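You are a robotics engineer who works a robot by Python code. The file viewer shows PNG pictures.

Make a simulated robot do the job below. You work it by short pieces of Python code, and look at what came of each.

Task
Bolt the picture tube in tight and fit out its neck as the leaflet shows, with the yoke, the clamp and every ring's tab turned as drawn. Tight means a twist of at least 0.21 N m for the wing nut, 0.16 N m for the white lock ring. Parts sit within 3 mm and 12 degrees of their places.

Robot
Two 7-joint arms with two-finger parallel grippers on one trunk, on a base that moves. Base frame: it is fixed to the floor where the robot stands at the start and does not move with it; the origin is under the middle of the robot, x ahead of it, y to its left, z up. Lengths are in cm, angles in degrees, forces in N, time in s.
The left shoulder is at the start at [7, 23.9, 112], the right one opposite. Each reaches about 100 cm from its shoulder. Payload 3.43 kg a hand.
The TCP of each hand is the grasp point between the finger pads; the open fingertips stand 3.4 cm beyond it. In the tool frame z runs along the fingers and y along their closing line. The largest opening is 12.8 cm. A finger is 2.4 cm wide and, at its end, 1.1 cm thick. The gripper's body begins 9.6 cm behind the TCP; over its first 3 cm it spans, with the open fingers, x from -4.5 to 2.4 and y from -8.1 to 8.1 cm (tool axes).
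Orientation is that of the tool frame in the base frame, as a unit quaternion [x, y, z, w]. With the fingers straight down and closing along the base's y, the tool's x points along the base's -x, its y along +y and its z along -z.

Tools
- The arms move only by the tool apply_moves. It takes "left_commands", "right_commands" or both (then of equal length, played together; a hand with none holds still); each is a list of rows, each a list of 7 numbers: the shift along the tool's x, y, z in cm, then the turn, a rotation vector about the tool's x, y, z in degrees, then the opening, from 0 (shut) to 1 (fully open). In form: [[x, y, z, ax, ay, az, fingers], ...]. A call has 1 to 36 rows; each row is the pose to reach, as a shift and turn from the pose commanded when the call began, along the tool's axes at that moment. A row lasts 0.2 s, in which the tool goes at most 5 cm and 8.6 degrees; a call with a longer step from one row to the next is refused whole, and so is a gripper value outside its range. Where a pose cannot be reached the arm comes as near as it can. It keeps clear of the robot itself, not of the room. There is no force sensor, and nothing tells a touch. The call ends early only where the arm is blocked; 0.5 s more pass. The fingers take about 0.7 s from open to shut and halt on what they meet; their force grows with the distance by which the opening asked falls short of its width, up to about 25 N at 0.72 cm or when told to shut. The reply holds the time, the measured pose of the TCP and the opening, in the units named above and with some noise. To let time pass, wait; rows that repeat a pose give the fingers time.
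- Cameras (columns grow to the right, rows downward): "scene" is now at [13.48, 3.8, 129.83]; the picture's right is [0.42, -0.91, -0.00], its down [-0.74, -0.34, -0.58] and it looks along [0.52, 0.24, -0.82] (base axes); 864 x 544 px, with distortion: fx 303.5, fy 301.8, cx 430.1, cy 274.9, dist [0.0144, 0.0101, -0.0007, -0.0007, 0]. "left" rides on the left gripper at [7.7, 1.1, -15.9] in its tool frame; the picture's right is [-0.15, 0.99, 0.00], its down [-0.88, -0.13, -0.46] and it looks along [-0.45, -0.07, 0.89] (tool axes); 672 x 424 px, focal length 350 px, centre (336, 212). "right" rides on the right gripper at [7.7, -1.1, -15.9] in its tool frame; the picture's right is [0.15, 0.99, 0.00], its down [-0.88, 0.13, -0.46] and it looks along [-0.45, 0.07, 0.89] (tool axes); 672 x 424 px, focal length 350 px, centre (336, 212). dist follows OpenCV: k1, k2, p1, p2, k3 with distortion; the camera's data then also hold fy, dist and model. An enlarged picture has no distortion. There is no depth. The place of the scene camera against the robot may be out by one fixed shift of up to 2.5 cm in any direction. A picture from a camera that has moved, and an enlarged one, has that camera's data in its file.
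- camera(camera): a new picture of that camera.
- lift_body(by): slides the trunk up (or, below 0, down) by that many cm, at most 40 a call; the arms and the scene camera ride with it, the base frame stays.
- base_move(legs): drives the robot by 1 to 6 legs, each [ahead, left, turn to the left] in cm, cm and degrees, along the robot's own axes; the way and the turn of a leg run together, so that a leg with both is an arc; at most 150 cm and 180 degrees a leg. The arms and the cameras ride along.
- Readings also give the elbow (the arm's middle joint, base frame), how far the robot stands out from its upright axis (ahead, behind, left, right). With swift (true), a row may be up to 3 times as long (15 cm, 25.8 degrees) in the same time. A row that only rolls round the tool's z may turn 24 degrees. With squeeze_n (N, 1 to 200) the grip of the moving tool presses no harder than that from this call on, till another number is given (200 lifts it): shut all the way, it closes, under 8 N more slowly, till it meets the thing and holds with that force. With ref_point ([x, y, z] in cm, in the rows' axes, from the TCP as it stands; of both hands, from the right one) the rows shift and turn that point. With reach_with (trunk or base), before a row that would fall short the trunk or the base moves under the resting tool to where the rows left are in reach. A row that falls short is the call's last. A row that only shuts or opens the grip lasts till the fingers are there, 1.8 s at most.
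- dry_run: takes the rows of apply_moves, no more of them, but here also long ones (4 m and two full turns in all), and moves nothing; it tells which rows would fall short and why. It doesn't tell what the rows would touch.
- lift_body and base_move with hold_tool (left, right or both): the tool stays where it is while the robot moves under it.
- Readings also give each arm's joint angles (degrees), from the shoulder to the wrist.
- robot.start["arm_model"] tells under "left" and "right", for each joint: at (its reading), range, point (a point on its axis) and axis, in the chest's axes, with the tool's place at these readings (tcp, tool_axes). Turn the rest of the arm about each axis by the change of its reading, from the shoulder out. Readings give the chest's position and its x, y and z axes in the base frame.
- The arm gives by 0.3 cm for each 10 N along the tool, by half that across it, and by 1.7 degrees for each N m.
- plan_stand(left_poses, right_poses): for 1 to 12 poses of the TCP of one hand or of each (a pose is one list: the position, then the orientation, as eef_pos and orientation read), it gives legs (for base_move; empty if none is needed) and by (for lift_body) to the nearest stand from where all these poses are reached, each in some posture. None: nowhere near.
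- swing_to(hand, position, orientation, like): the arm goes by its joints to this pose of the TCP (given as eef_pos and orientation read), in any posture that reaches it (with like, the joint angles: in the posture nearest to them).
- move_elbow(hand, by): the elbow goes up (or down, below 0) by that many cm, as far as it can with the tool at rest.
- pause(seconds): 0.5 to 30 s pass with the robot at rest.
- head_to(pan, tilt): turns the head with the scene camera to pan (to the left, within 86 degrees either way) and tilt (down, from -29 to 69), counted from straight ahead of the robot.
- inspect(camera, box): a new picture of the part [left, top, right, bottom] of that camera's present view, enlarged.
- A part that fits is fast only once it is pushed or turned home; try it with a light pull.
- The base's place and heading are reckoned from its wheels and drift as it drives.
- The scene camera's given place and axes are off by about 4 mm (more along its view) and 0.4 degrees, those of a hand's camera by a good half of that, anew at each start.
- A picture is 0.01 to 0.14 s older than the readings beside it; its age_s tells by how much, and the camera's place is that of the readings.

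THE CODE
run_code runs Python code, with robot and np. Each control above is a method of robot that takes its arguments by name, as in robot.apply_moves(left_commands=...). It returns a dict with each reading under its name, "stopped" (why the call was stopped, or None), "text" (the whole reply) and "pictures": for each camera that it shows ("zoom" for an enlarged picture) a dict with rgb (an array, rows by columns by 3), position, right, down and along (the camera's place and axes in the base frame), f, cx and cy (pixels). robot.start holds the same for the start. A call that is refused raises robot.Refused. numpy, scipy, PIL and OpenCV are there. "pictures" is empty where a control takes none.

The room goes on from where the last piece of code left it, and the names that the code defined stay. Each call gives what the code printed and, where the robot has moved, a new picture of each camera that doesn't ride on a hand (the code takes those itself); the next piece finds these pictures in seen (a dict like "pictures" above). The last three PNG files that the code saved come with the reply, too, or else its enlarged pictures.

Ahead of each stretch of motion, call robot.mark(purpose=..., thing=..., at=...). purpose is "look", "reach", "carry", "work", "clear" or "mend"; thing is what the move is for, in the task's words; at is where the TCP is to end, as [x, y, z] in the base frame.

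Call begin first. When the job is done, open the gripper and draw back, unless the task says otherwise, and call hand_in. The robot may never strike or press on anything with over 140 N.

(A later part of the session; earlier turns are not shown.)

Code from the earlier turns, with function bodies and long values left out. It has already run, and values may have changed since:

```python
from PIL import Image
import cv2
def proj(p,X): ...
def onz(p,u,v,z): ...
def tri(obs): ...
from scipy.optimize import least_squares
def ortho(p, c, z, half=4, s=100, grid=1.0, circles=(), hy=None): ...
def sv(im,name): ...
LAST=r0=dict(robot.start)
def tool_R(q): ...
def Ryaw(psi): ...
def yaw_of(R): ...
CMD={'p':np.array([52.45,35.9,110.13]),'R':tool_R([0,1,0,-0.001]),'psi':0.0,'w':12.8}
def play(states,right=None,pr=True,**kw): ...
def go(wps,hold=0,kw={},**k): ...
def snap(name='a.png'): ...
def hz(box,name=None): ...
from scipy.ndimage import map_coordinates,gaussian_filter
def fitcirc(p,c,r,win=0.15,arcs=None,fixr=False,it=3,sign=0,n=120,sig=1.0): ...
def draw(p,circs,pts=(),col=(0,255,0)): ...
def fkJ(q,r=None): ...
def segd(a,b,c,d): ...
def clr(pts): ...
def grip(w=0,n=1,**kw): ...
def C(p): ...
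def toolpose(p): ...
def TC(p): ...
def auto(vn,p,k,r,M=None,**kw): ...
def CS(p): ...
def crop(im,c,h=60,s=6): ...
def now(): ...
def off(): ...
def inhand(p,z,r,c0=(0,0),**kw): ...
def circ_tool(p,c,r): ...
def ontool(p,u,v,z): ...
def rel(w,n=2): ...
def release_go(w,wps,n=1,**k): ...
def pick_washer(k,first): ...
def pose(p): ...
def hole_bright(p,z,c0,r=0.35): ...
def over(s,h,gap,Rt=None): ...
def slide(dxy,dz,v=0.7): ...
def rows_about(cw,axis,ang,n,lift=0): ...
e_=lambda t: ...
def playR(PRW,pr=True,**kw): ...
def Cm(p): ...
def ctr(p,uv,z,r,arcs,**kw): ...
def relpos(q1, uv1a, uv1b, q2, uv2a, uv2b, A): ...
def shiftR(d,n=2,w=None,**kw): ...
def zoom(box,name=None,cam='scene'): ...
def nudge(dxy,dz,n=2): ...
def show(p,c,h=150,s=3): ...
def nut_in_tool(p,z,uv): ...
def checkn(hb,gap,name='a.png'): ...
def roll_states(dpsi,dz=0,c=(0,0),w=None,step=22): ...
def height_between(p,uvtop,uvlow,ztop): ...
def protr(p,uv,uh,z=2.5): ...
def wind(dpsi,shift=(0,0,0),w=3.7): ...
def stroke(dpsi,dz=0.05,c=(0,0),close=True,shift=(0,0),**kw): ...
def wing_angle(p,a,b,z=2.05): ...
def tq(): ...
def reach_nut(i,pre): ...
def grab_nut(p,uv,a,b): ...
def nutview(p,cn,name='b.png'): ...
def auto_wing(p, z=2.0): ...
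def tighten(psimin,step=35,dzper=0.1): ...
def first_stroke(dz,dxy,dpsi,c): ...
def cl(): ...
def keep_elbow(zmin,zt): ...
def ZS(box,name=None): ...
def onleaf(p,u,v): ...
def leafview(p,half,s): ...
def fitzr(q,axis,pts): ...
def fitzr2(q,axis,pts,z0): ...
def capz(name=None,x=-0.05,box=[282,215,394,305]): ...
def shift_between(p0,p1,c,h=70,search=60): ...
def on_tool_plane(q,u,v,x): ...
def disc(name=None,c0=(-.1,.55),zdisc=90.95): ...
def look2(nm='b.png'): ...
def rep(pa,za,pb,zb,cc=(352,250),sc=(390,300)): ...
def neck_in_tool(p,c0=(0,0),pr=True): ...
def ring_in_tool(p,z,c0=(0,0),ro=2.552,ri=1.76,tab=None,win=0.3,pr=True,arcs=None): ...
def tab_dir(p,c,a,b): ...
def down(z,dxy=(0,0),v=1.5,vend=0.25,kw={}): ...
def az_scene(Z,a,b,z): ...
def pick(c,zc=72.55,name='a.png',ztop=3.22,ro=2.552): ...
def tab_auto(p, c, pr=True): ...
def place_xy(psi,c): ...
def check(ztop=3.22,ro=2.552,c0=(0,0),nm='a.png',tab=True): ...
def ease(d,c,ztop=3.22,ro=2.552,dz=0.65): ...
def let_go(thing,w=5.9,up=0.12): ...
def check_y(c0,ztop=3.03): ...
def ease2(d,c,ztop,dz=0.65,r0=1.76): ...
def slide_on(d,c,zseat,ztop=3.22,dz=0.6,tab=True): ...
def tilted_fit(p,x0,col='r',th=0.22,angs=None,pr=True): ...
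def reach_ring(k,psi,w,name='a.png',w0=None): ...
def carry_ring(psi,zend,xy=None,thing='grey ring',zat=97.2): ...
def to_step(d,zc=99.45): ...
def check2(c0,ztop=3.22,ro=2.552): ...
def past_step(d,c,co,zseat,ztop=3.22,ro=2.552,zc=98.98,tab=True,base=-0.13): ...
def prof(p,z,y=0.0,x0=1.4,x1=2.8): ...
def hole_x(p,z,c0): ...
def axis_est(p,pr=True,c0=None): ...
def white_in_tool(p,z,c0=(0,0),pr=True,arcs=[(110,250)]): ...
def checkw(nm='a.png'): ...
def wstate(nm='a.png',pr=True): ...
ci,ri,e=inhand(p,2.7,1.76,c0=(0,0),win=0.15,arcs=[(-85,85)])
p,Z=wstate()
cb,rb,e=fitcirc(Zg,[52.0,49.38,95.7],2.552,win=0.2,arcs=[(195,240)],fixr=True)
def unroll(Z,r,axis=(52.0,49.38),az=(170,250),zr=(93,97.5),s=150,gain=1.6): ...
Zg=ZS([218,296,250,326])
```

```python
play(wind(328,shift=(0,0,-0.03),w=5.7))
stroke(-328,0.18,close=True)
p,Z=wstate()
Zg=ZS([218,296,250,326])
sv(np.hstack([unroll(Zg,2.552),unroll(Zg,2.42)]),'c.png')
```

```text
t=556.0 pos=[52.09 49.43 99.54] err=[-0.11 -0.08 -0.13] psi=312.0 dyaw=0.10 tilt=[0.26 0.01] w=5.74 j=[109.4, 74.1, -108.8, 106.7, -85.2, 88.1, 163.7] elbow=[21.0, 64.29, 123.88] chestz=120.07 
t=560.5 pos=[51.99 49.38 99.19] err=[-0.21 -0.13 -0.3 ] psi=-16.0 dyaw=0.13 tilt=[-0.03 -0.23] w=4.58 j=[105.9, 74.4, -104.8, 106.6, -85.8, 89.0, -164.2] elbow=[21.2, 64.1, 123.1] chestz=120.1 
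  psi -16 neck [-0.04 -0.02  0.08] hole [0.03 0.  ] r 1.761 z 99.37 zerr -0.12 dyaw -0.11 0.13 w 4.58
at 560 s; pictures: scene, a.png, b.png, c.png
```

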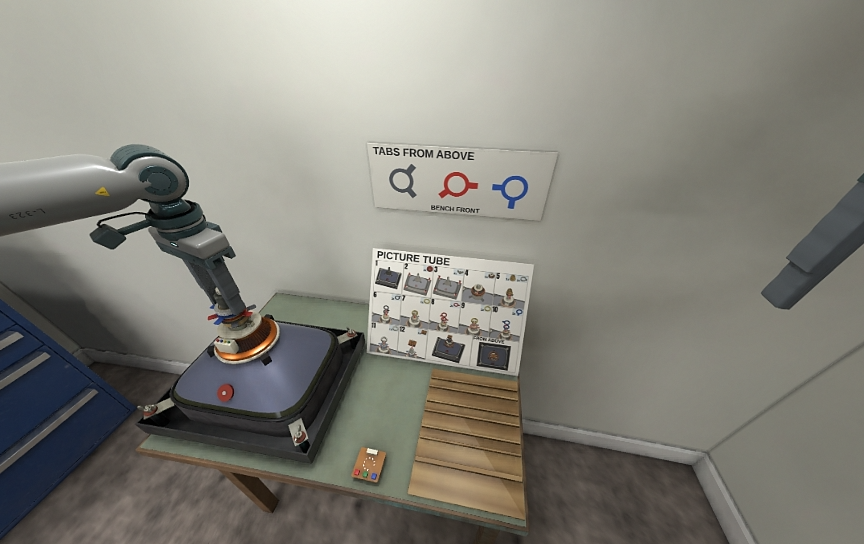

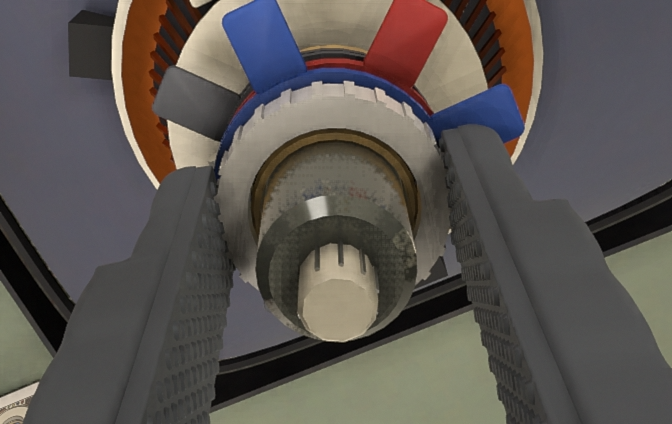

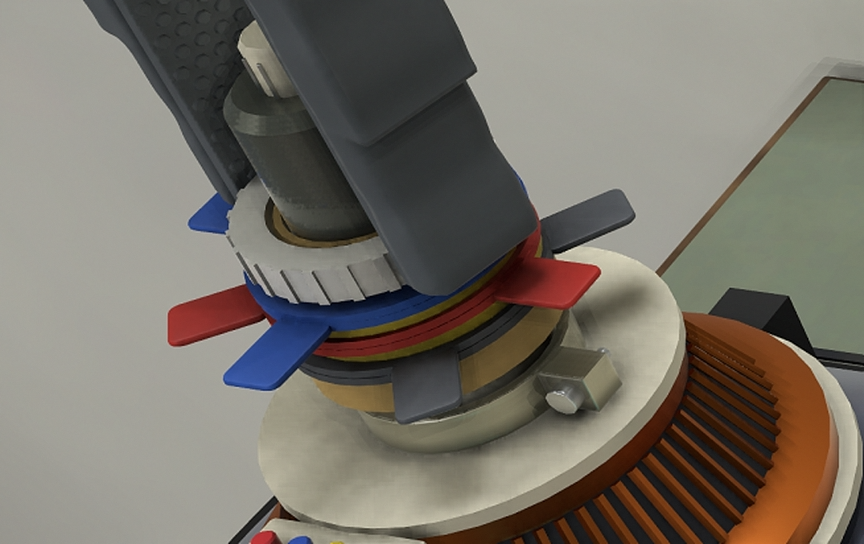

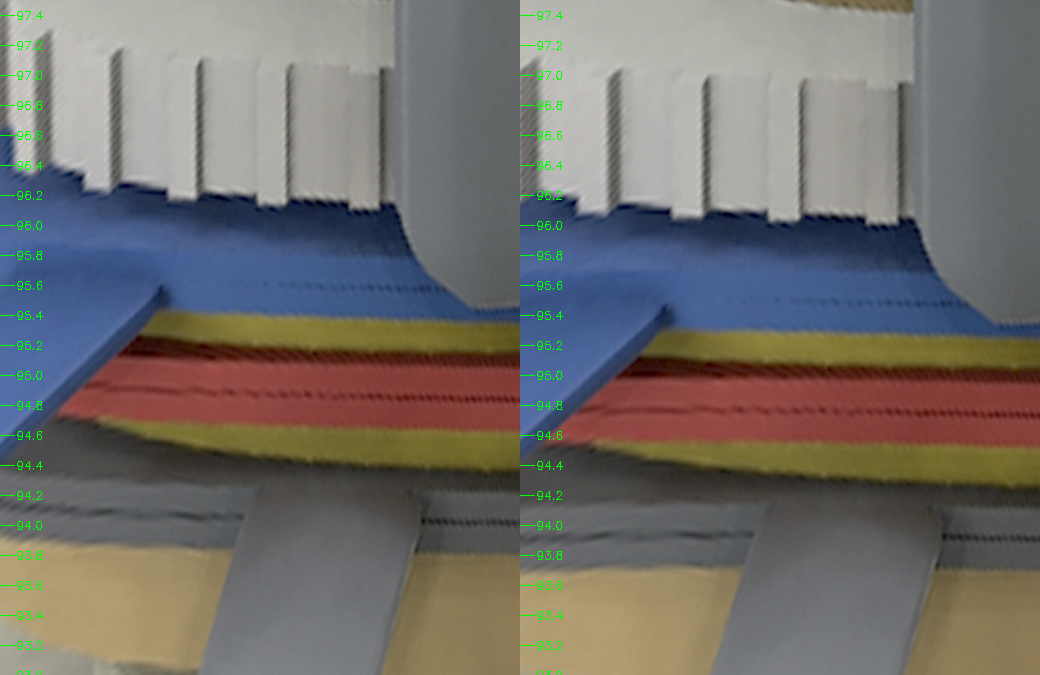

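```python
def gapview():
    Zg=ZS([218,296,250,326]);sv(np.hstack([unroll(Zg,2.552),unroll(Zg,2.42)]),'c.png');return Zg
play(wind(328,shift=(0,0,-0.22),w=5.7))
stroke(-260,0.14,close=True)
p,Z=wstate()
Zg=gapview()
```

```text
t=564.6 pos=[52.11 49.4  99.62] err=[-0.09 -0.11 -0.09] psi=312.0 dyaw=0.20 tilt=[ 0.12 -0.3 ] w=5.68 j=[108.0, 74.3, -107.0, 106.6, -85.4, 88.6, 163.8] elbow=[21.19, 64.33, 123.63] chestz=120.08 
t=568.5 pos=[51.98 49.46 99.46] err=[-0.22 -0.05 -0.11] psi=52.0 dyaw=0.72 tilt=[-0.05  0.1 ] w=4.71 j=[104.8, 74.3, -103.3, 106.5, -86.0, 89.7, -95.5] elbow=[21.36, 64.21, 123.25] chestz=120.01 
  psi 52 neck [-0.02  0.    0.2 ] hole [0.12 0.02] r 1.744 z 99.49 zerr -0.08 dyaw 0.58 0.72 w 4.71
at 569 s; pictures: scene, a.png, b.png, c.png
```

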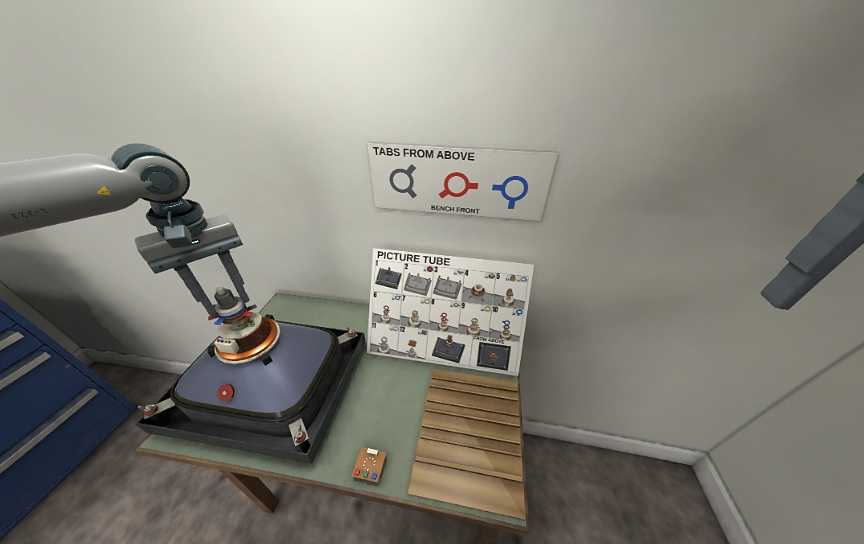

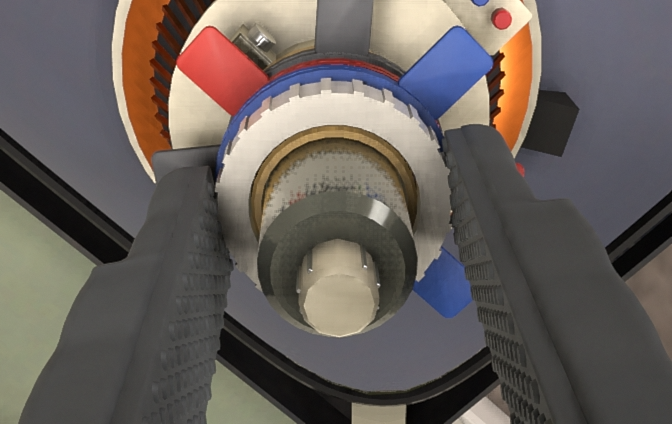

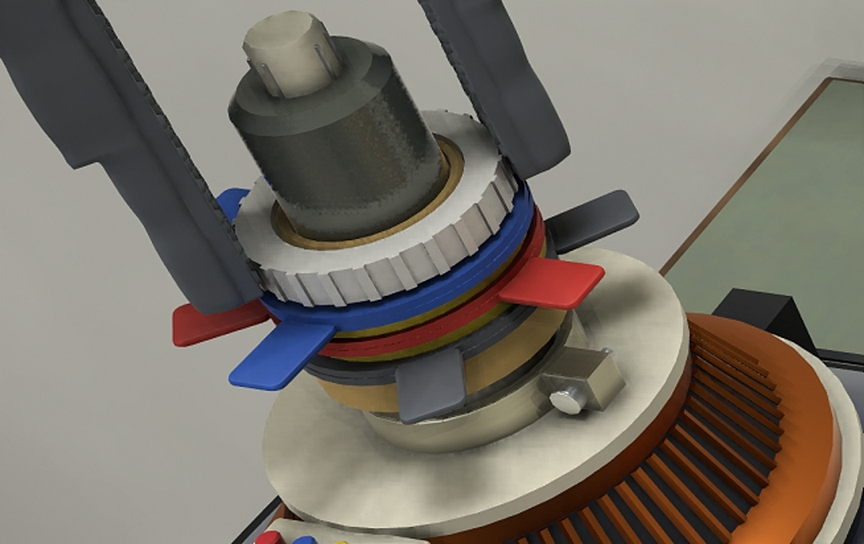

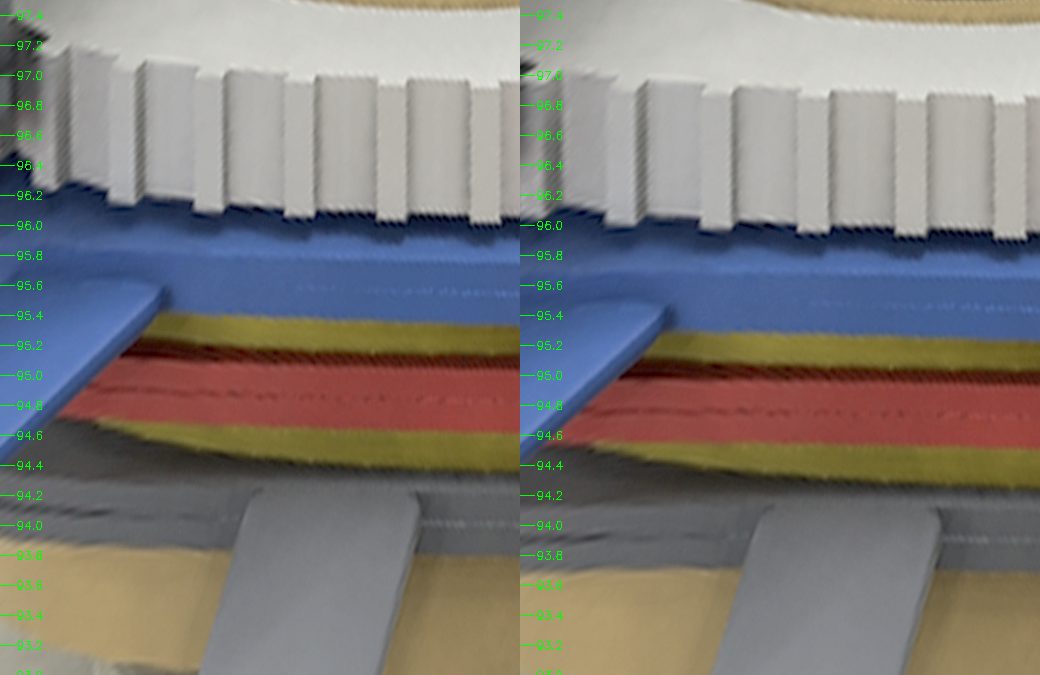

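```python
Za_=ZS([218,296,250,326]);pa_=snap('a.png')
stroke(-10,0.0,close=False)
p,Z=wstate()
Zb_=ZS([218,296,250,326]);pb_=snap('a.png')
sv(np.vstack([unroll(Za_,2.44,zr=(95.2,97.4)),unroll(Zb_,2.44,zr=(95.2,97.4))]),'c.png')
```

```text
t=569.6 pos=[51.95 49.31 99.45] err=[-0.25 -0.2  -0.12] psi=42.0 dyaw=0.20 tilt=[-0.04  0.11] w=4.71 j=[104.3, 74.3, -102.6, 106.7, -86.2, 90.0, -105.7] elbow=[21.78, 64.11, 123.07] chestz=120.01 
  psi 42 neck [-0.13  0.01  0.22] hole [0.02 0.01] r 1.748 z 99.48 zerr -0.09 dyaw 0.09 0.20 w 4.71
at 570 s; pictures: scene, b.png, a.png, c.png
```

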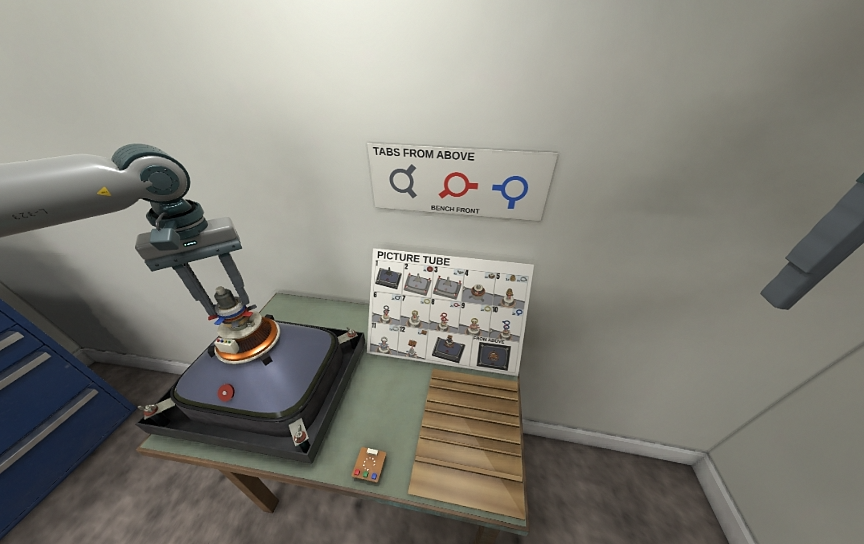

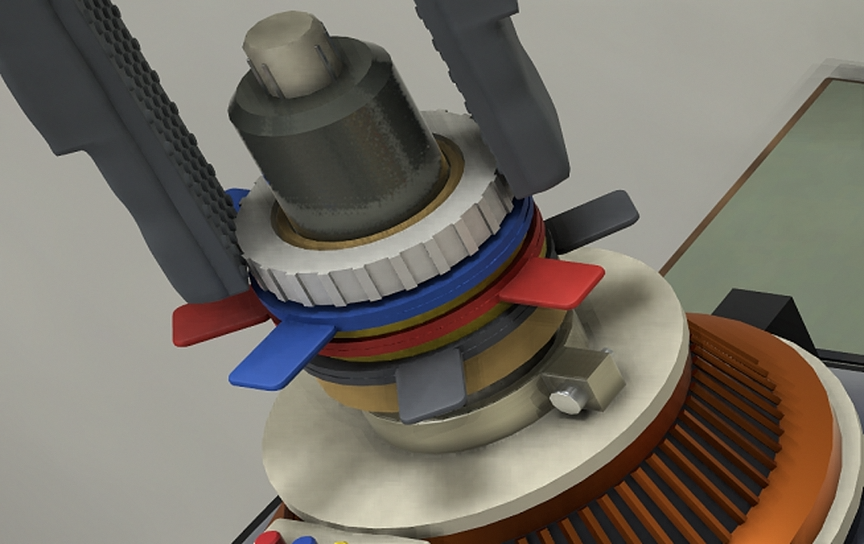

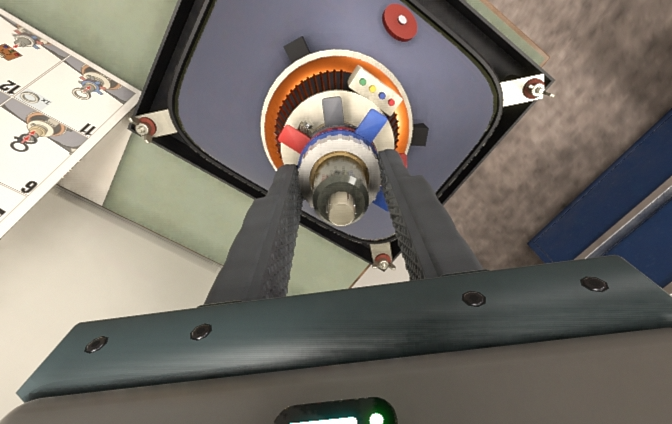

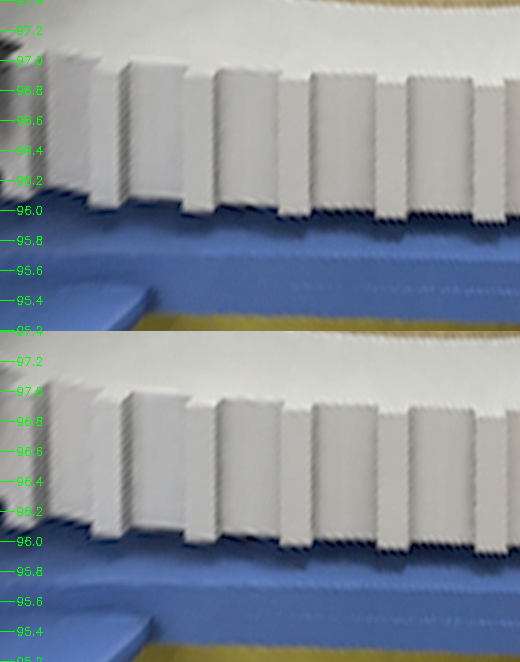

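```python
def relyaw(pa,pb,zw=75.5):
    ims=[]
    for p in (pa,pb):
        q=TC(p);z=pose(p)[0][2]-zw;s=12;g=np.arange(-32,32,1/s);psi=p['psi']
        Xw=np.stack(np.meshgrid(g,g,indexing='ij'),-1);R=Ryaw(psi)[:2,:2];Xt=Xw@R
        uv=proj(q,np.concatenate([Xt,np.full(Xt.shape[:2]+(1,),z)],-1)).astype(np.float32)
        im=cv2.remap(cv2.cvtColor(p['rgb'],cv2.COLOR_RGB2GRAY),uv[...,0]-.5,uv[...,1]-.5,cv2.INTER_CUBIC)
        m=(uv[...,0]>3)&(uv[...,0]<668)&(uv[...,1]>3)&(uv[...,1]<265)&~((uv[...,0]>190)&(uv[...,0]<490)&(uv[...,1]>140))&(np.hypot(uv[...,0]-336,uv[...,1]-130)>105)
        ims.append((im,m))
    m=ims[0][1]&ims[1][1]&(np.abs(Xw[...,0])<18)&(np.abs(Xw[...,1])<22)
    W=np.eye(2,3,dtype=np.float32)
    cc,W=cv2.findTransformECC(ims[0][0].astype(np.float32),ims[1][0].astype(np.float32),W,cv2.MOTION_EUCLIDEAN,(3,200,1e-7),m.astype(np.uint8),5)
    sv(np.hstack([ims[0][0]*m,ims[1][0]*m]).astype(np.uint8),'a.png')
    return cc,np.degrees(np.arctan2(W[1,0],W[0,0])),W[:,2]/12
pa_['psi']=52;pb_['psi']=42
print(relyaw(pa_,pb_))
pb_['psi']=41.5;print(relyaw(pa_,pb_))
```

```text
(0.9860937583936544, np.float32(-0.39763334), array([-0.21,  0.29], dtype=float32))
(0.9860871251805694, np.float32(0.101662874), array([0.07, 0.01], dtype=float32))
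at 570 s; pictures: a.png
```

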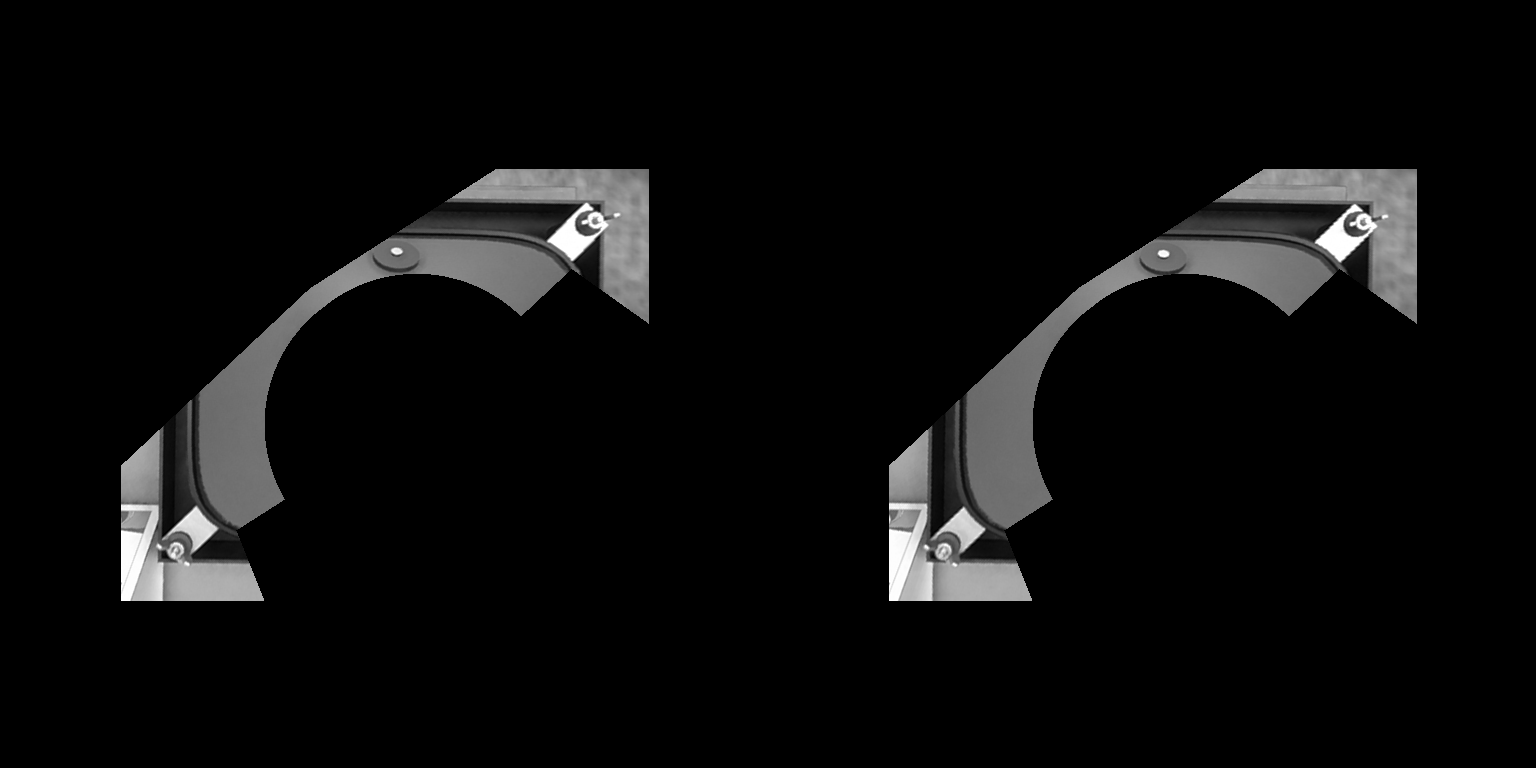

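```python
out=[]
for i in range(4):
    r=play([np.r_[CMD['p'],CMD['psi']-5,0]],pr=False,**({'squeeze_n':21} if i==0 else {}))
    q=snap('a.png');q['psi']=CMD['psi'];pb_['psi']=42
    y=(yaw_of(toolpose(q)[1])-CMD['psi']+180)%360-180;y2=(yaw_of(tool_R(r['left_orientation']))-CMD['psi']+180)%360-180
    print(CMD['psi'],'dyaw',round(y,2),round(y2,2),'w',r['left_width'],'pic',relyaw(pb_,q)[:2])
    out.append(unroll(ZS([218,296,250,326]),2.44,zr=(95.6,97.0)))
    if (y+y2)/2>0.7: break
sv(np.vstack([unroll(Zb_,2.44,zr=(95.6,97.0))]+out),'c.png')
p,Z=wstate()
```

```text
37.0 dyaw -0.18 0.09 w 4.63 pic (0.99439817497774, np.float32(-0.30595848))
32.0 dyaw 0.99 0.99 w 4.58 pic (0.9888732328444232, np.float32(0.7938054))
  psi 32 neck [-0.12  0.01  0.17] hole [0.01 0.02] r 1.741 z 99.49 zerr -0.08 dyaw 0.99 0.99 w 4.58
at 571 s; pictures: scene, c.png, a.png, b.png
```

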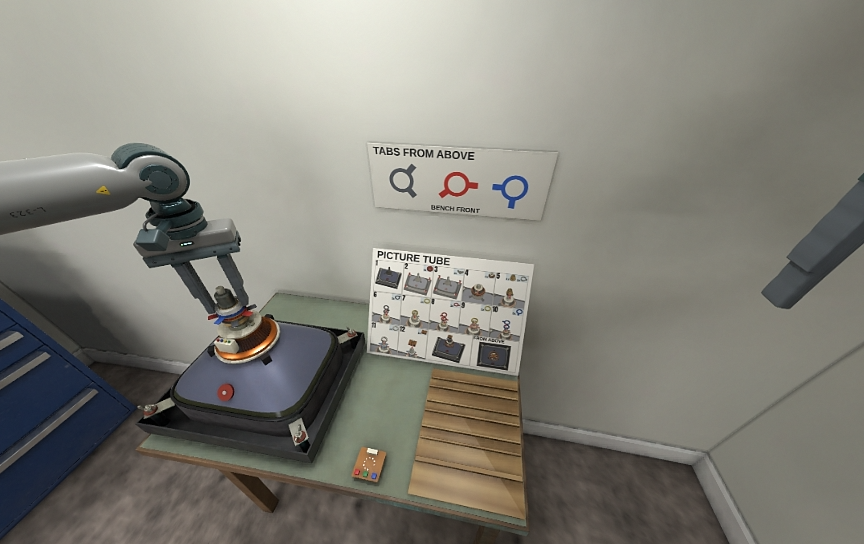

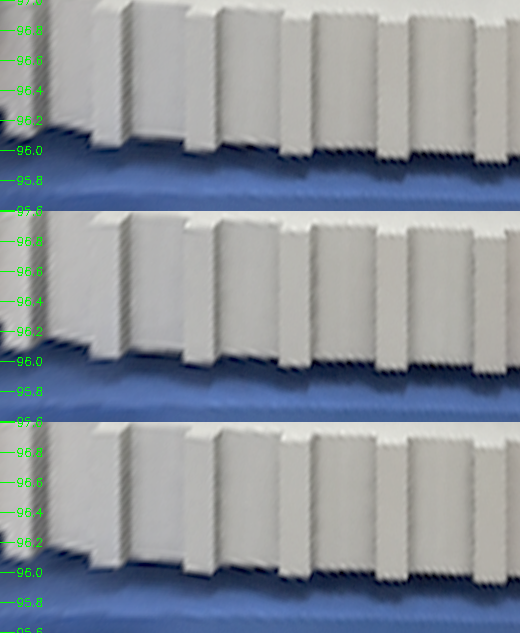

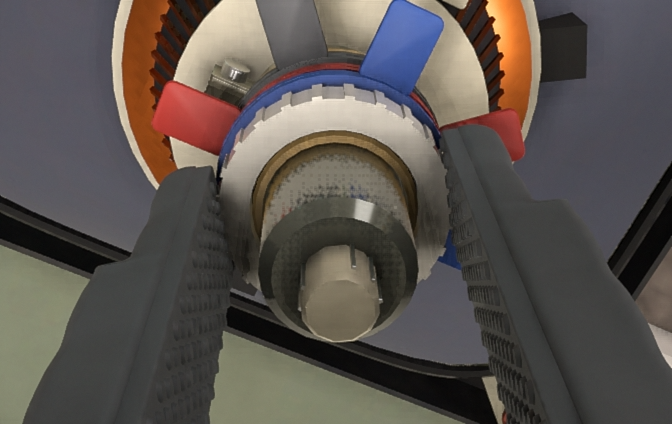

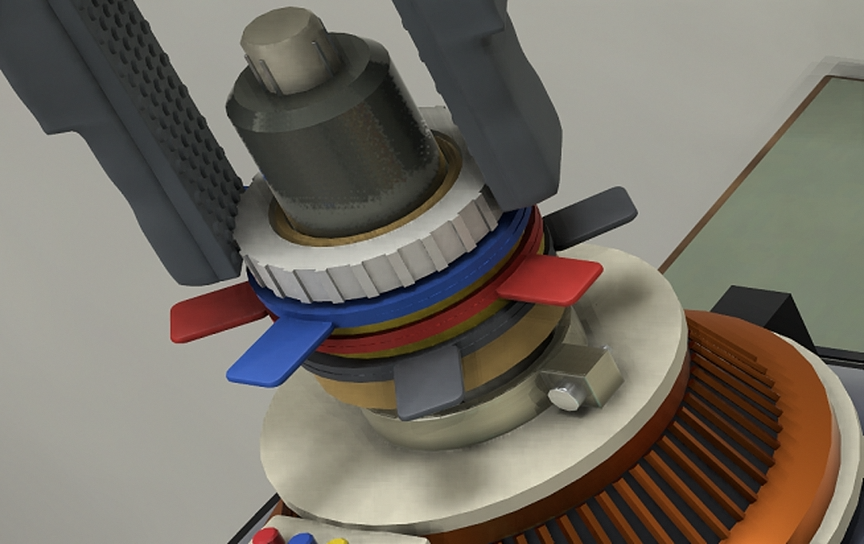

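```python
robot.mark(purpose='clear',thing='white lock ring',at=[52,49.4,108.3])
grip(6.2,1)
Zb=ZS([342,440,396,490],'a.png')
Zl=ZS([368,325,440,362],'b.png')
Zl2=ZS([425,330,525,378],'c.png')
```

```text
t=571.5 pos=[52.   49.29 99.44] err=[-0.2  -0.22 -0.13] psi=32.0 dyaw=0.16 tilt=[-0.14  0.08] w=6.22 j=[106.4, 74.1, -105.1, 106.6, -85.6, 89.4, -116.0] elbow=[21.41, 64.14, 123.45] chestz=119.98
at 572 s; pictures: scene, a.png, b.png, c.png
```

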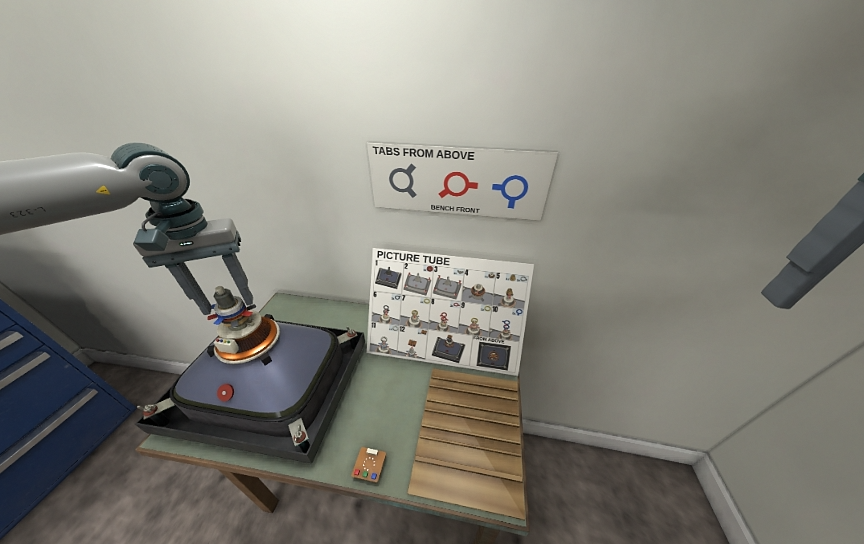

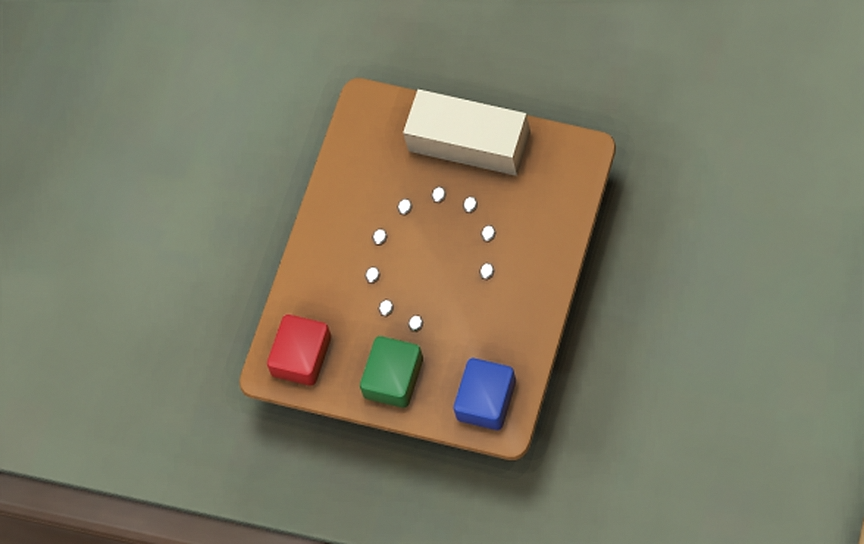

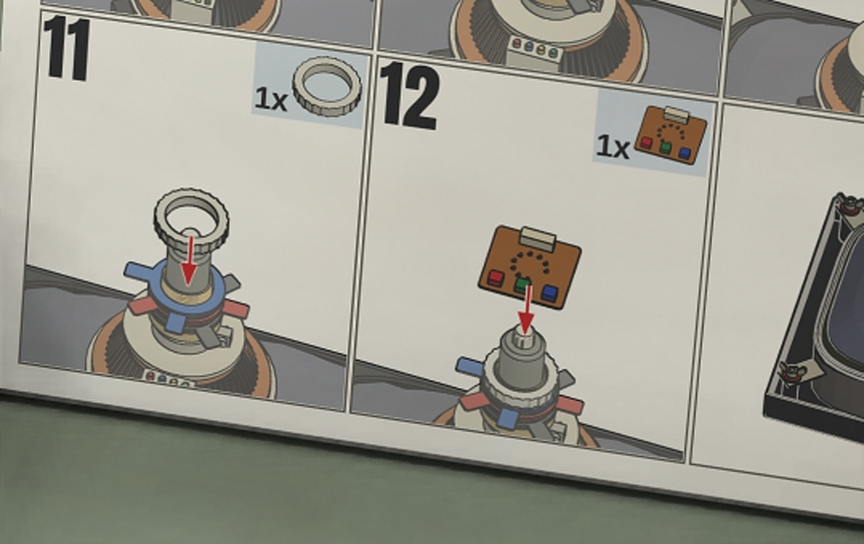

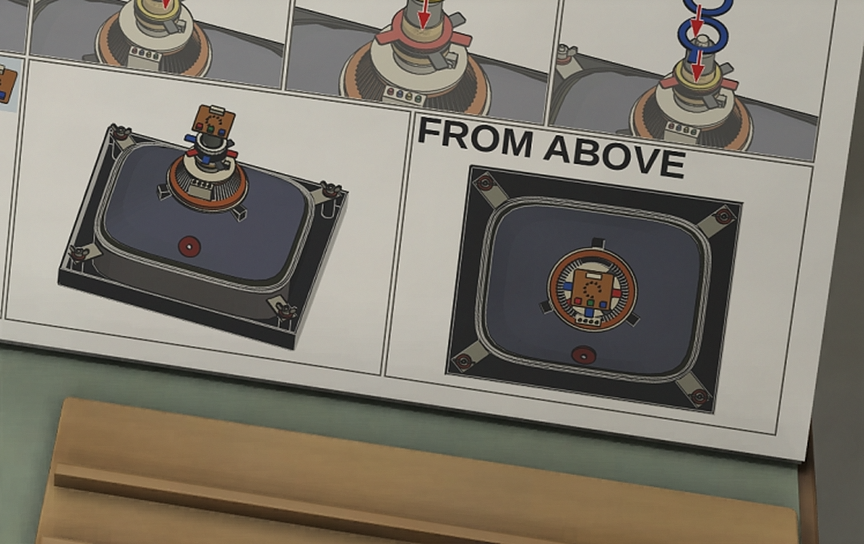

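```python
pins=np.array([(438,194),(470,204),(488,233),(486,271),(415,323),(386,308),(372,274),(379,237),(404,207)],float)
def circ_from(P):
    s=least_squares(lambda x:np.hypot(P[:,0]-x[0],P[:,1]-x[1])-x[2],[*P[:,:2].mean(0),1]);return s.x,np.abs(s.fun).max()
for z in (69.6,70.0,70.4):
    P=np.array([onz(Zb,u,v,z) for u,v in pins]);x,e=circ_from(P);print(z,x,round(e,3),np.round(np.degrees(np.arctan2(P[:,1]-x[1],P[:,0]-x[0]))))
sv(ortho(Zb,[37.7,18.3],70.0,half=4,s=100),'a.png')
# earlier pictures that show the board
import glob,json
fs=sorted(glob.glob('pics/*_zoom.json'))+sorted(glob.glob('pics/*_left.json'))+sorted(glob.glob('pics/*_right.json'))
d=json.load(open(fs[0]));print(d)
```

```text
69.6 [37.95 18.61  1.1 ] 0.008 [  12.  -23.  -57.  -92. -177.  150.  114.   81.   47.]
70.0 [37.82 18.51  1.1 ] 0.008 [  12.  -23.  -57.  -92. -177.  150.  114.   81.   47.]
70.4 [37.68 18.41  1.09] 0.008 [  12.  -23.  -57.  -92. -177.  150.  114.   81.   47.]
{'position': [13.48, 3.8, 129.83], 'right': [0.4207, -0.9072, -0.0009], 'down': [-0.7408, -0.343, -0.5776], 'along': [0.5236, 0.2436, -0.8164], 'f': 827.0, 'cx': 122.4, 'cy': 502.5, 'age_s': 0.04}
at 572 s; pictures: a.png
```

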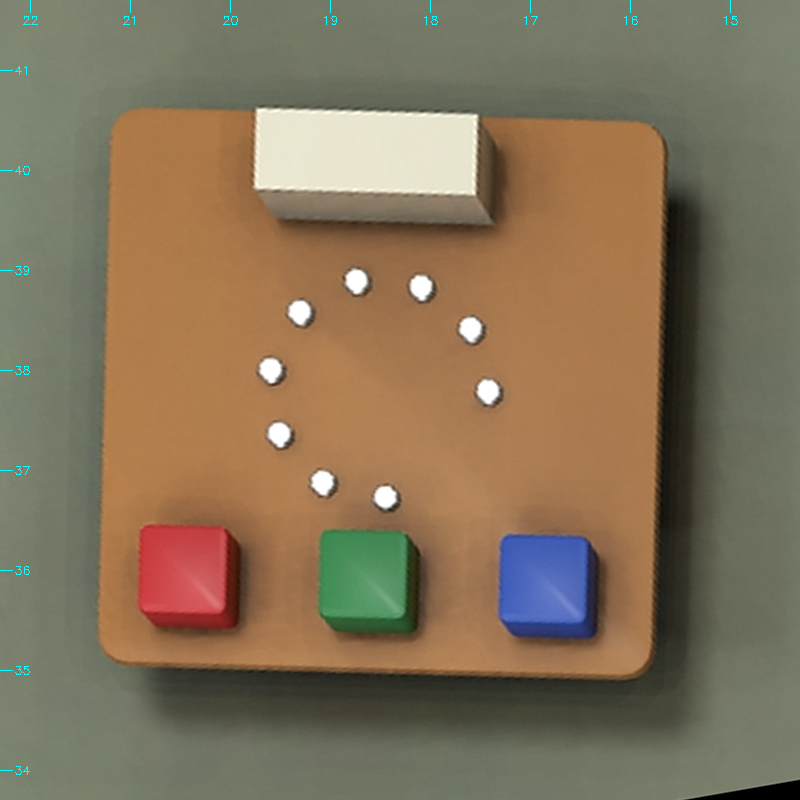

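```python
cand=[]
for f in fs:
    d=json.load(open(f))
    if 'dist' in d: continue
    q={k:(np.array(v) if isinstance(v,list) else v) for k,v in d.items()}
    X=np.array([37.8,18.5,70]);dd=X-q['position']
    if dd@q['along']<=0: continue
    uv=proj(q,X);W,Hh=(864,544) if q['position'][0]<20 and q['position'][2]>120 else (672,424)
    if 15<uv[0]<W-15 and 15<uv[1]<Hh-15: cand.append((round(q['f']/np.linalg.norm(dd),1),f,np.round(q['position'],1),np.round(uv),round(np.degrees(np.arcsin(-dd[2]/np.linalg.norm(dd))))))
for cnd in sorted(cand,key=lambda a:-a[0])[:40]: print(cnd)
ph=hz([300,190,380,250],'b.png')
```

```text
(np.float64(44.0), 'pics/912_zoom.json', array([ 16. ,   1.9, 140.7]), array([431., 335.]), 69)
(np.float64(27.2), 'pics/403_zoom.json', array([59.8, 12.3, 95.3]), array([387., 331.]), 48)
(np.float64(26.8), 'pics/026_zoom.json', array([ 16.1,   2. , 132.6]), array([800., 479.]), 66)
(np.float64(16.2), 'pics/019_zoom.json', array([ 16.1,   2. , 132.6]), array([411., 451.]), 66)
(np.float64(15.5), 'pics/445_left.json', array([50.8, 21.1, 88.3]), array([508., 201.]), 54)
(np.float64(14.3), 'pics/018_zoom.json', array([ 16.1,   2. , 132.6]), array([ 60., 367.]), 66)
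(np.float64(12.9), 'pics/056_left.json', array([39.9, -1.5, 88.1]), array([406., 340.]), 42)
(np.float64(12.4), 'pics/004_zoom.json', array([ 13.5,   3.8, 129.8]), array([218., 295.]), 65)
(np.float64(11.4), 'pics/049_left.json', array([39.6, -1.7, 93.2]), array([391., 294.]), 49)
(np.float64(10.3), 'pics/399_left.json', array([59.8, 12.3, 95.3]), array([544., 230.]), 48)
(np.float64(9.1), 'pics/025_zoom.json', array([ 42.5, -14.8, 129.1]), array([473.,  64.]), 60)
(np.float64(9.1), 'pics/163_left.json', array([ 40.5,  39.9, 101.8]), array([368., 254.]), 56)
(np.float64(5.2), 'pics/000_right.json', array([ 42.6, -14.8, 129. ]), array([560.,  36.]), 60)
(np.float64(5.2), 'pics/012_right.json', array([ 42.6, -14.8, 129. ]), array([560.,  36.]), 60)
at 572 s; pictures: b.png
```

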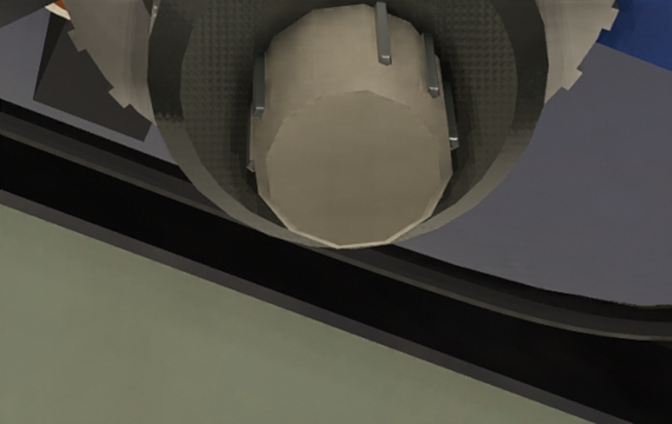

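```python
def load(f):
    d=json.load(open(f));q={k:(np.array(v) if isinstance(v,list) else v) for k,v in d.items()};q['rgb']=np.array(Image.open(f.replace('.json','.png')).convert('RGB'));return q
Bs=[load(f) for f in ['pics/403_zoom.json','pics/445_left.json','pics/056_left.json']]
tiles=[]
for q in Bs:
    uv=proj(q,[37.8,18.5,70]);h=int(q['f']/np.linalg.norm(q['position']-[37.8,18.5,70])*5);u,v=int(uv[0]),int(uv[1])
    im=np.pad(q['rgb'],((200,200),(200,200),(0,0)))[v-h+200:v+h+200,u-h+200:u+h+200];tiles.append(cv2.resize(im,(520,520),interpolation=cv2.INTER_CUBIC));print(u-h,v-h,2*h)
sv(np.hstack(tiles),'a.png')
```

```text
251 195 272
431 123 154
342 275 128
at 572 s; pictures: a.png
```

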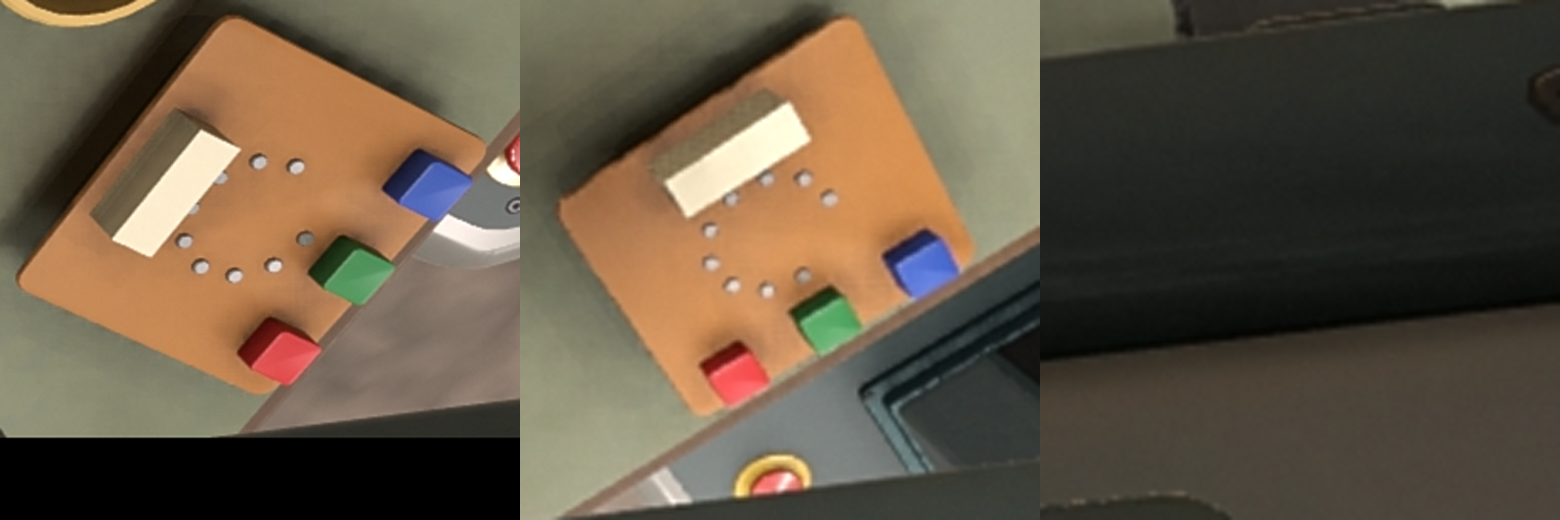

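```python
q0,q1=C(Bs[0]),C(Bs[1])
f0=lambda u,v:(251+u*272/520,195+v*272/520);f1=lambda u,v:(431+(u-520)*154/520,123+v*154/520)
for nm,a,b,s in [('pin -92',(296,166),(829,198),(486,271)),('pin -177',(306,238),(803,275),(415,323)),('pin150',(274,265),(767,290),(386,308)),('pin -57',(259,161),(803,178),(488,233)),
                 ('conn top back-right',(207,129),(789,101),(526,114)),('conn top front-left',(151,256),(687,216),(404,132))]:
    print(nm,*tri([(q0,*f0(*a)),(q1,*f1(*b)),(Zb,*s)]))
print(onz(q0,*f0(20,283),69.9),onz(q0,*f0(228,14),69.9))
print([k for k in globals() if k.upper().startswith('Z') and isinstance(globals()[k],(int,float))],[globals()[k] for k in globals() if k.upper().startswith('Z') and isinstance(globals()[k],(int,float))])
# gap in the neck's pins
z=pose(ph)[0][2]-100.9
k,rk,e=inhand(ph,z,0.6,c0=(-0.05,0),win=0.15);print(k,rk,e)
for uv in [(385,58),(434,92),(454,143),(259,111),(252,166)]:
    best=None
    for dz in np.arange(0,0.6,0.01):
        X=ontool(ph,*uv,z+dz);r_=np.hypot(*(X-k)[:2])
        if dz==0.25: print(uv,round(r_,2),round((180+CMD['psi']-np.degrees(np.arctan2(X[1]-k[1],X[0]-k[0]))+180)%360-180,1))
```

```text
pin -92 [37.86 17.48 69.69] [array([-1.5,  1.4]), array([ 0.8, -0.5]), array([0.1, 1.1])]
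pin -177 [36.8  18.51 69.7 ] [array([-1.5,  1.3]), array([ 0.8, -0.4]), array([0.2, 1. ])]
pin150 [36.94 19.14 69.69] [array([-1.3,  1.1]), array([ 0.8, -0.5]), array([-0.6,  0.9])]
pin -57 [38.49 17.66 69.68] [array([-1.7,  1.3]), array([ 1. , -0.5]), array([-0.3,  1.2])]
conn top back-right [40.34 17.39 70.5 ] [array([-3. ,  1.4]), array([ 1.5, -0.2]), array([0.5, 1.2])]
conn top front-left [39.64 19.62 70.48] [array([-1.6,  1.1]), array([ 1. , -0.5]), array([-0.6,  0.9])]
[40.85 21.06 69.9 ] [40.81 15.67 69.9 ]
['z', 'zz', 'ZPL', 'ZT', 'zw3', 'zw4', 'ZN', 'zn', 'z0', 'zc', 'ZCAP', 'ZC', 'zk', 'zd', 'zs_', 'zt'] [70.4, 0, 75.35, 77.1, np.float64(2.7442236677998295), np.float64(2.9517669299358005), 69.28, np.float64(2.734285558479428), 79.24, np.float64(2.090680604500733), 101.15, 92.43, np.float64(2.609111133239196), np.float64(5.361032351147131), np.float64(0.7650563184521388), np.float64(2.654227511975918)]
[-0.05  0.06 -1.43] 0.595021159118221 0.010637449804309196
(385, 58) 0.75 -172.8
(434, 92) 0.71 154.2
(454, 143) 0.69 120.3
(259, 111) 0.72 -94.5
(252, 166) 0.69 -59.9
at 572 s; pictures: none, as the robot has not moved
```

```python
pw=hz([255,105,425,255]);s,_=axis_est(hz([270,160,410,290]),c0=(0.1,0))
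zt=pose(pw)[0][2]-96.62
ci,ri,co,ro=white_in_tool(pw,zt,c0=(0,0),arcs=[(-60,60),(110,130),(230,250)])
cs,rs,e=inhand(pw,pose(pw)[0][2]-96.48,1.51,c0=ci[:2],win=0.08,arcs=[(-70,70)]);print('sleeve inner',cs,rs,e)
pfull=hz([200,30,480,200]);cd,rd,e=inhand(pfull,pose(pfull)[0][2]-90.95,4.5,c0=(0,0),win=0.4,arcs=[(-85,-60),(-45,-15),(10,25),(60,75)]);print('disc',cd,rd,e)
sv(draw(TC(pfull),[(cd,rd),(ci,ri),(co,ro)]),'c.png')
BC=np.array([37.9,18.58]);psi=-1.5
robot.mark(purpose='reach',thing='neck board',at=[37.9,18.6,72.2])
x,y=BC+[0.14,0.12]
go([([CMD['p'][0],CMD['p'][1],108.5],32,6.2),([45,32,102],15,6.8),([x,y,81],psi,6.8),([x,y,74.4],psi,6.8,1.7)],blend=4,vend=0.4,wmax=8.4)
X1=hz([240,100,440,240],'a.png')
```

```text
shoulder [ 0.12  0.08 -0.22] 1.419 0.005  glass top [ 0.11  0.08 -0.53] 1.177 0.004  cap [ 0.08  0.08 -1.68] 0.592 0.014
  shoulder by size [-0.07  0.06  0.18]  -> [-0.04  0.04]  implied shoulder z 99.28776924826445
  hole [-0.01  0.06  2.85] 1.758 0.003 outer [-0.02  0.06  2.85] 2.405 0.01 by size [-0.02  0.06  2.88]
sleeve inner [-0.07  0.05  2.99] 1.5112789346204922 0.003119181781745972
disc [ 0.01 -0.01  8.52] 4.109864401987898 0.007348429672671131
t=576.1 pos=[37.98 18.54 74.14] err=[-0.06 -0.16 -0.26] psi=-1.5 dyaw=0.01 tilt=[0.23 0.11] w=6.81 j=[75.4, 41.6, -116.6, 132.0, -124.2, 72.2, -82.8] elbow=[39.1, 49.98, 109.83] chestz=119.75
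at 576 s; pictures: scene, c.png, a.png
```

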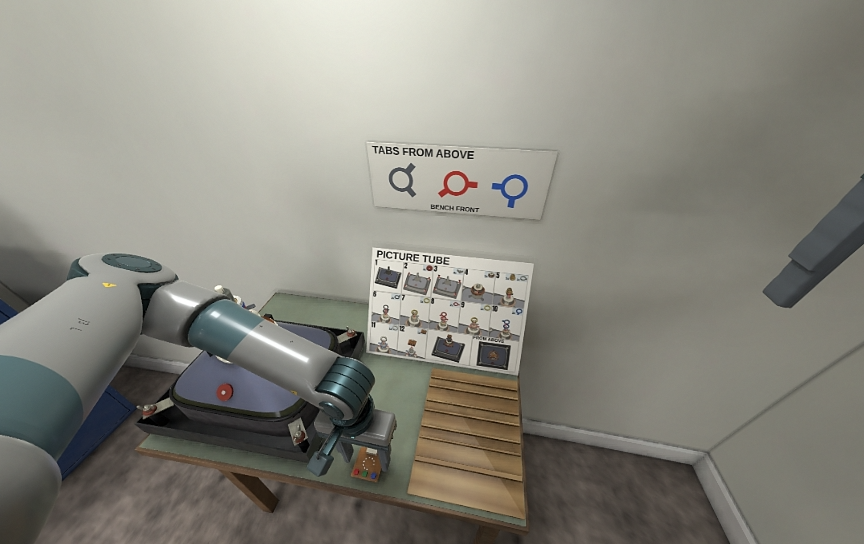

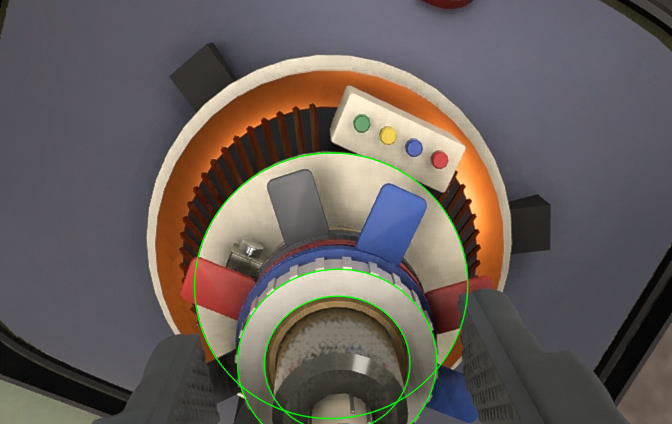

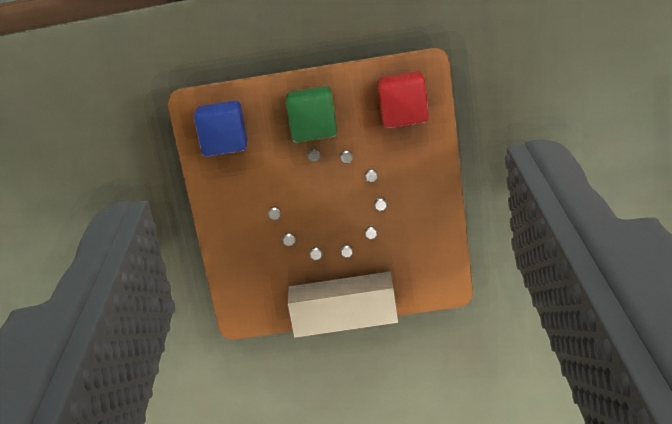

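```python
print(clr(fkJ(LAST['left_joint angles'])[3]))
PINA=np.array([-177,150,114,81,47,12,-23,-57,-92])
def refine_blob(p,uv,h=7):
    g=gaussian_filter(p['rgb'].astype(float),(0.7,0.7,0));b=g[...,2]-0.45*g[...,0];out=[]
    for u,v in uv:
        for _ in range(3):
            u0,v0=int(round(u-.5)),int(round(v-.5));w=b[v0-h:v0+h+1,u0-h:u0+h+1];w=np.clip(w-(np.percentile(w,15)+0.4*(w.max()-np.percentile(w,15))),0,None);w=np.minimum(w,w.max()*0.3)
            yy,xx=np.mgrid[-h:h+1,-h:h+1];u=u0+.5+(w*xx).sum()/w.sum();v=v0+.5+(w*yy).sum()/w.sum()
        out.append((u,v))
    return np.array(out)
def edge_line(p,z,c,n,half=2.78,ts=None,win=0.25):
    q=TC(p);im=gaussian_filter(p['rgb'].astype(float),(1,1,0));m=(im[...,0]-im[...,1])/(im.sum(2)+20);n=np.array(n,float);t=np.array([-n[1],n[0]]);E=[]
    for s in (ts if ts is not None else np.linspace(-2.3,2.3,24)):
        ds=np.linspace(-win,win,51);X=c[:2]+t*s+(half+ds)[:,None]*n;uv=proj(q,np.c_[X,0*ds+z])
        v=map_coordinates(m,[uv[:,1]-.5,uv[:,0]-.5],order=1);g=-np.gradient(v);i=np.argmax(g);lo,hi=max(i-4,0),i+5;w=np.clip(g[lo:hi],0,None)**2+1e-12
        E.append((s,half+(ds[lo:hi]*w).sum()/w.sum()))
    E=np.array(E);r=least_squares(lambda x:x[0]+x[1]*E[:,0]-E[:,1],[half,0],loss='cauchy',f_scale=0.01);return r.x[0],np.degrees(np.arctan(r.x[1]))
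uv=refine_blob(X1,[(314,155),(346,157),(371,175),(380,204),(371,233),(346,251),(316,254),(289,240),(274,213)])
zb=pose(X1)[0][2]-69.69
P=np.array([ontool(X1,u,v,zb) for u,v in uv]);x,e=circ_from(P);print(zb,x,e)
cb=np.array([x[0],x[1],zb+0.08])
for n in [(0,1),(0,-1),(1,0),(-1,0)]: print(n,edge_line(X1,cb[2],cb,n))
X,_=tri([(Cm(X1),*uv[-1]),(Zb,486,271),(q0,*f0(296,166))]);print(X,_)
print('bench?',[ (k,globals()[k]) for k in ('ZB','ZBENCH','BZ','zb0') if k in globals()])
```

```text
14.32234708692745
4.4507891030457785 [ 0.13 -0.1   1.09] 0.006037891294437214
(0, 1) (np.float64(2.77977101515495), np.float64(-0.048069449139882384))
(0, -1) (np.float64(2.7890705377409253), np.float64(0.37081323447111125))
(1, 0) (np.float64(2.81960524875752), np.float64(0.12547123615623945))
(-1, 0) (np.float64(2.765276142233697), np.float64(0.10506110126027446))
[37.84 17.41 69.72] [array([4.2, 1.1]), array([3.3, 2.1]), array([1. , 0.2])]
bench? []
at 576 s; pictures: none, as the robot has not moved
```

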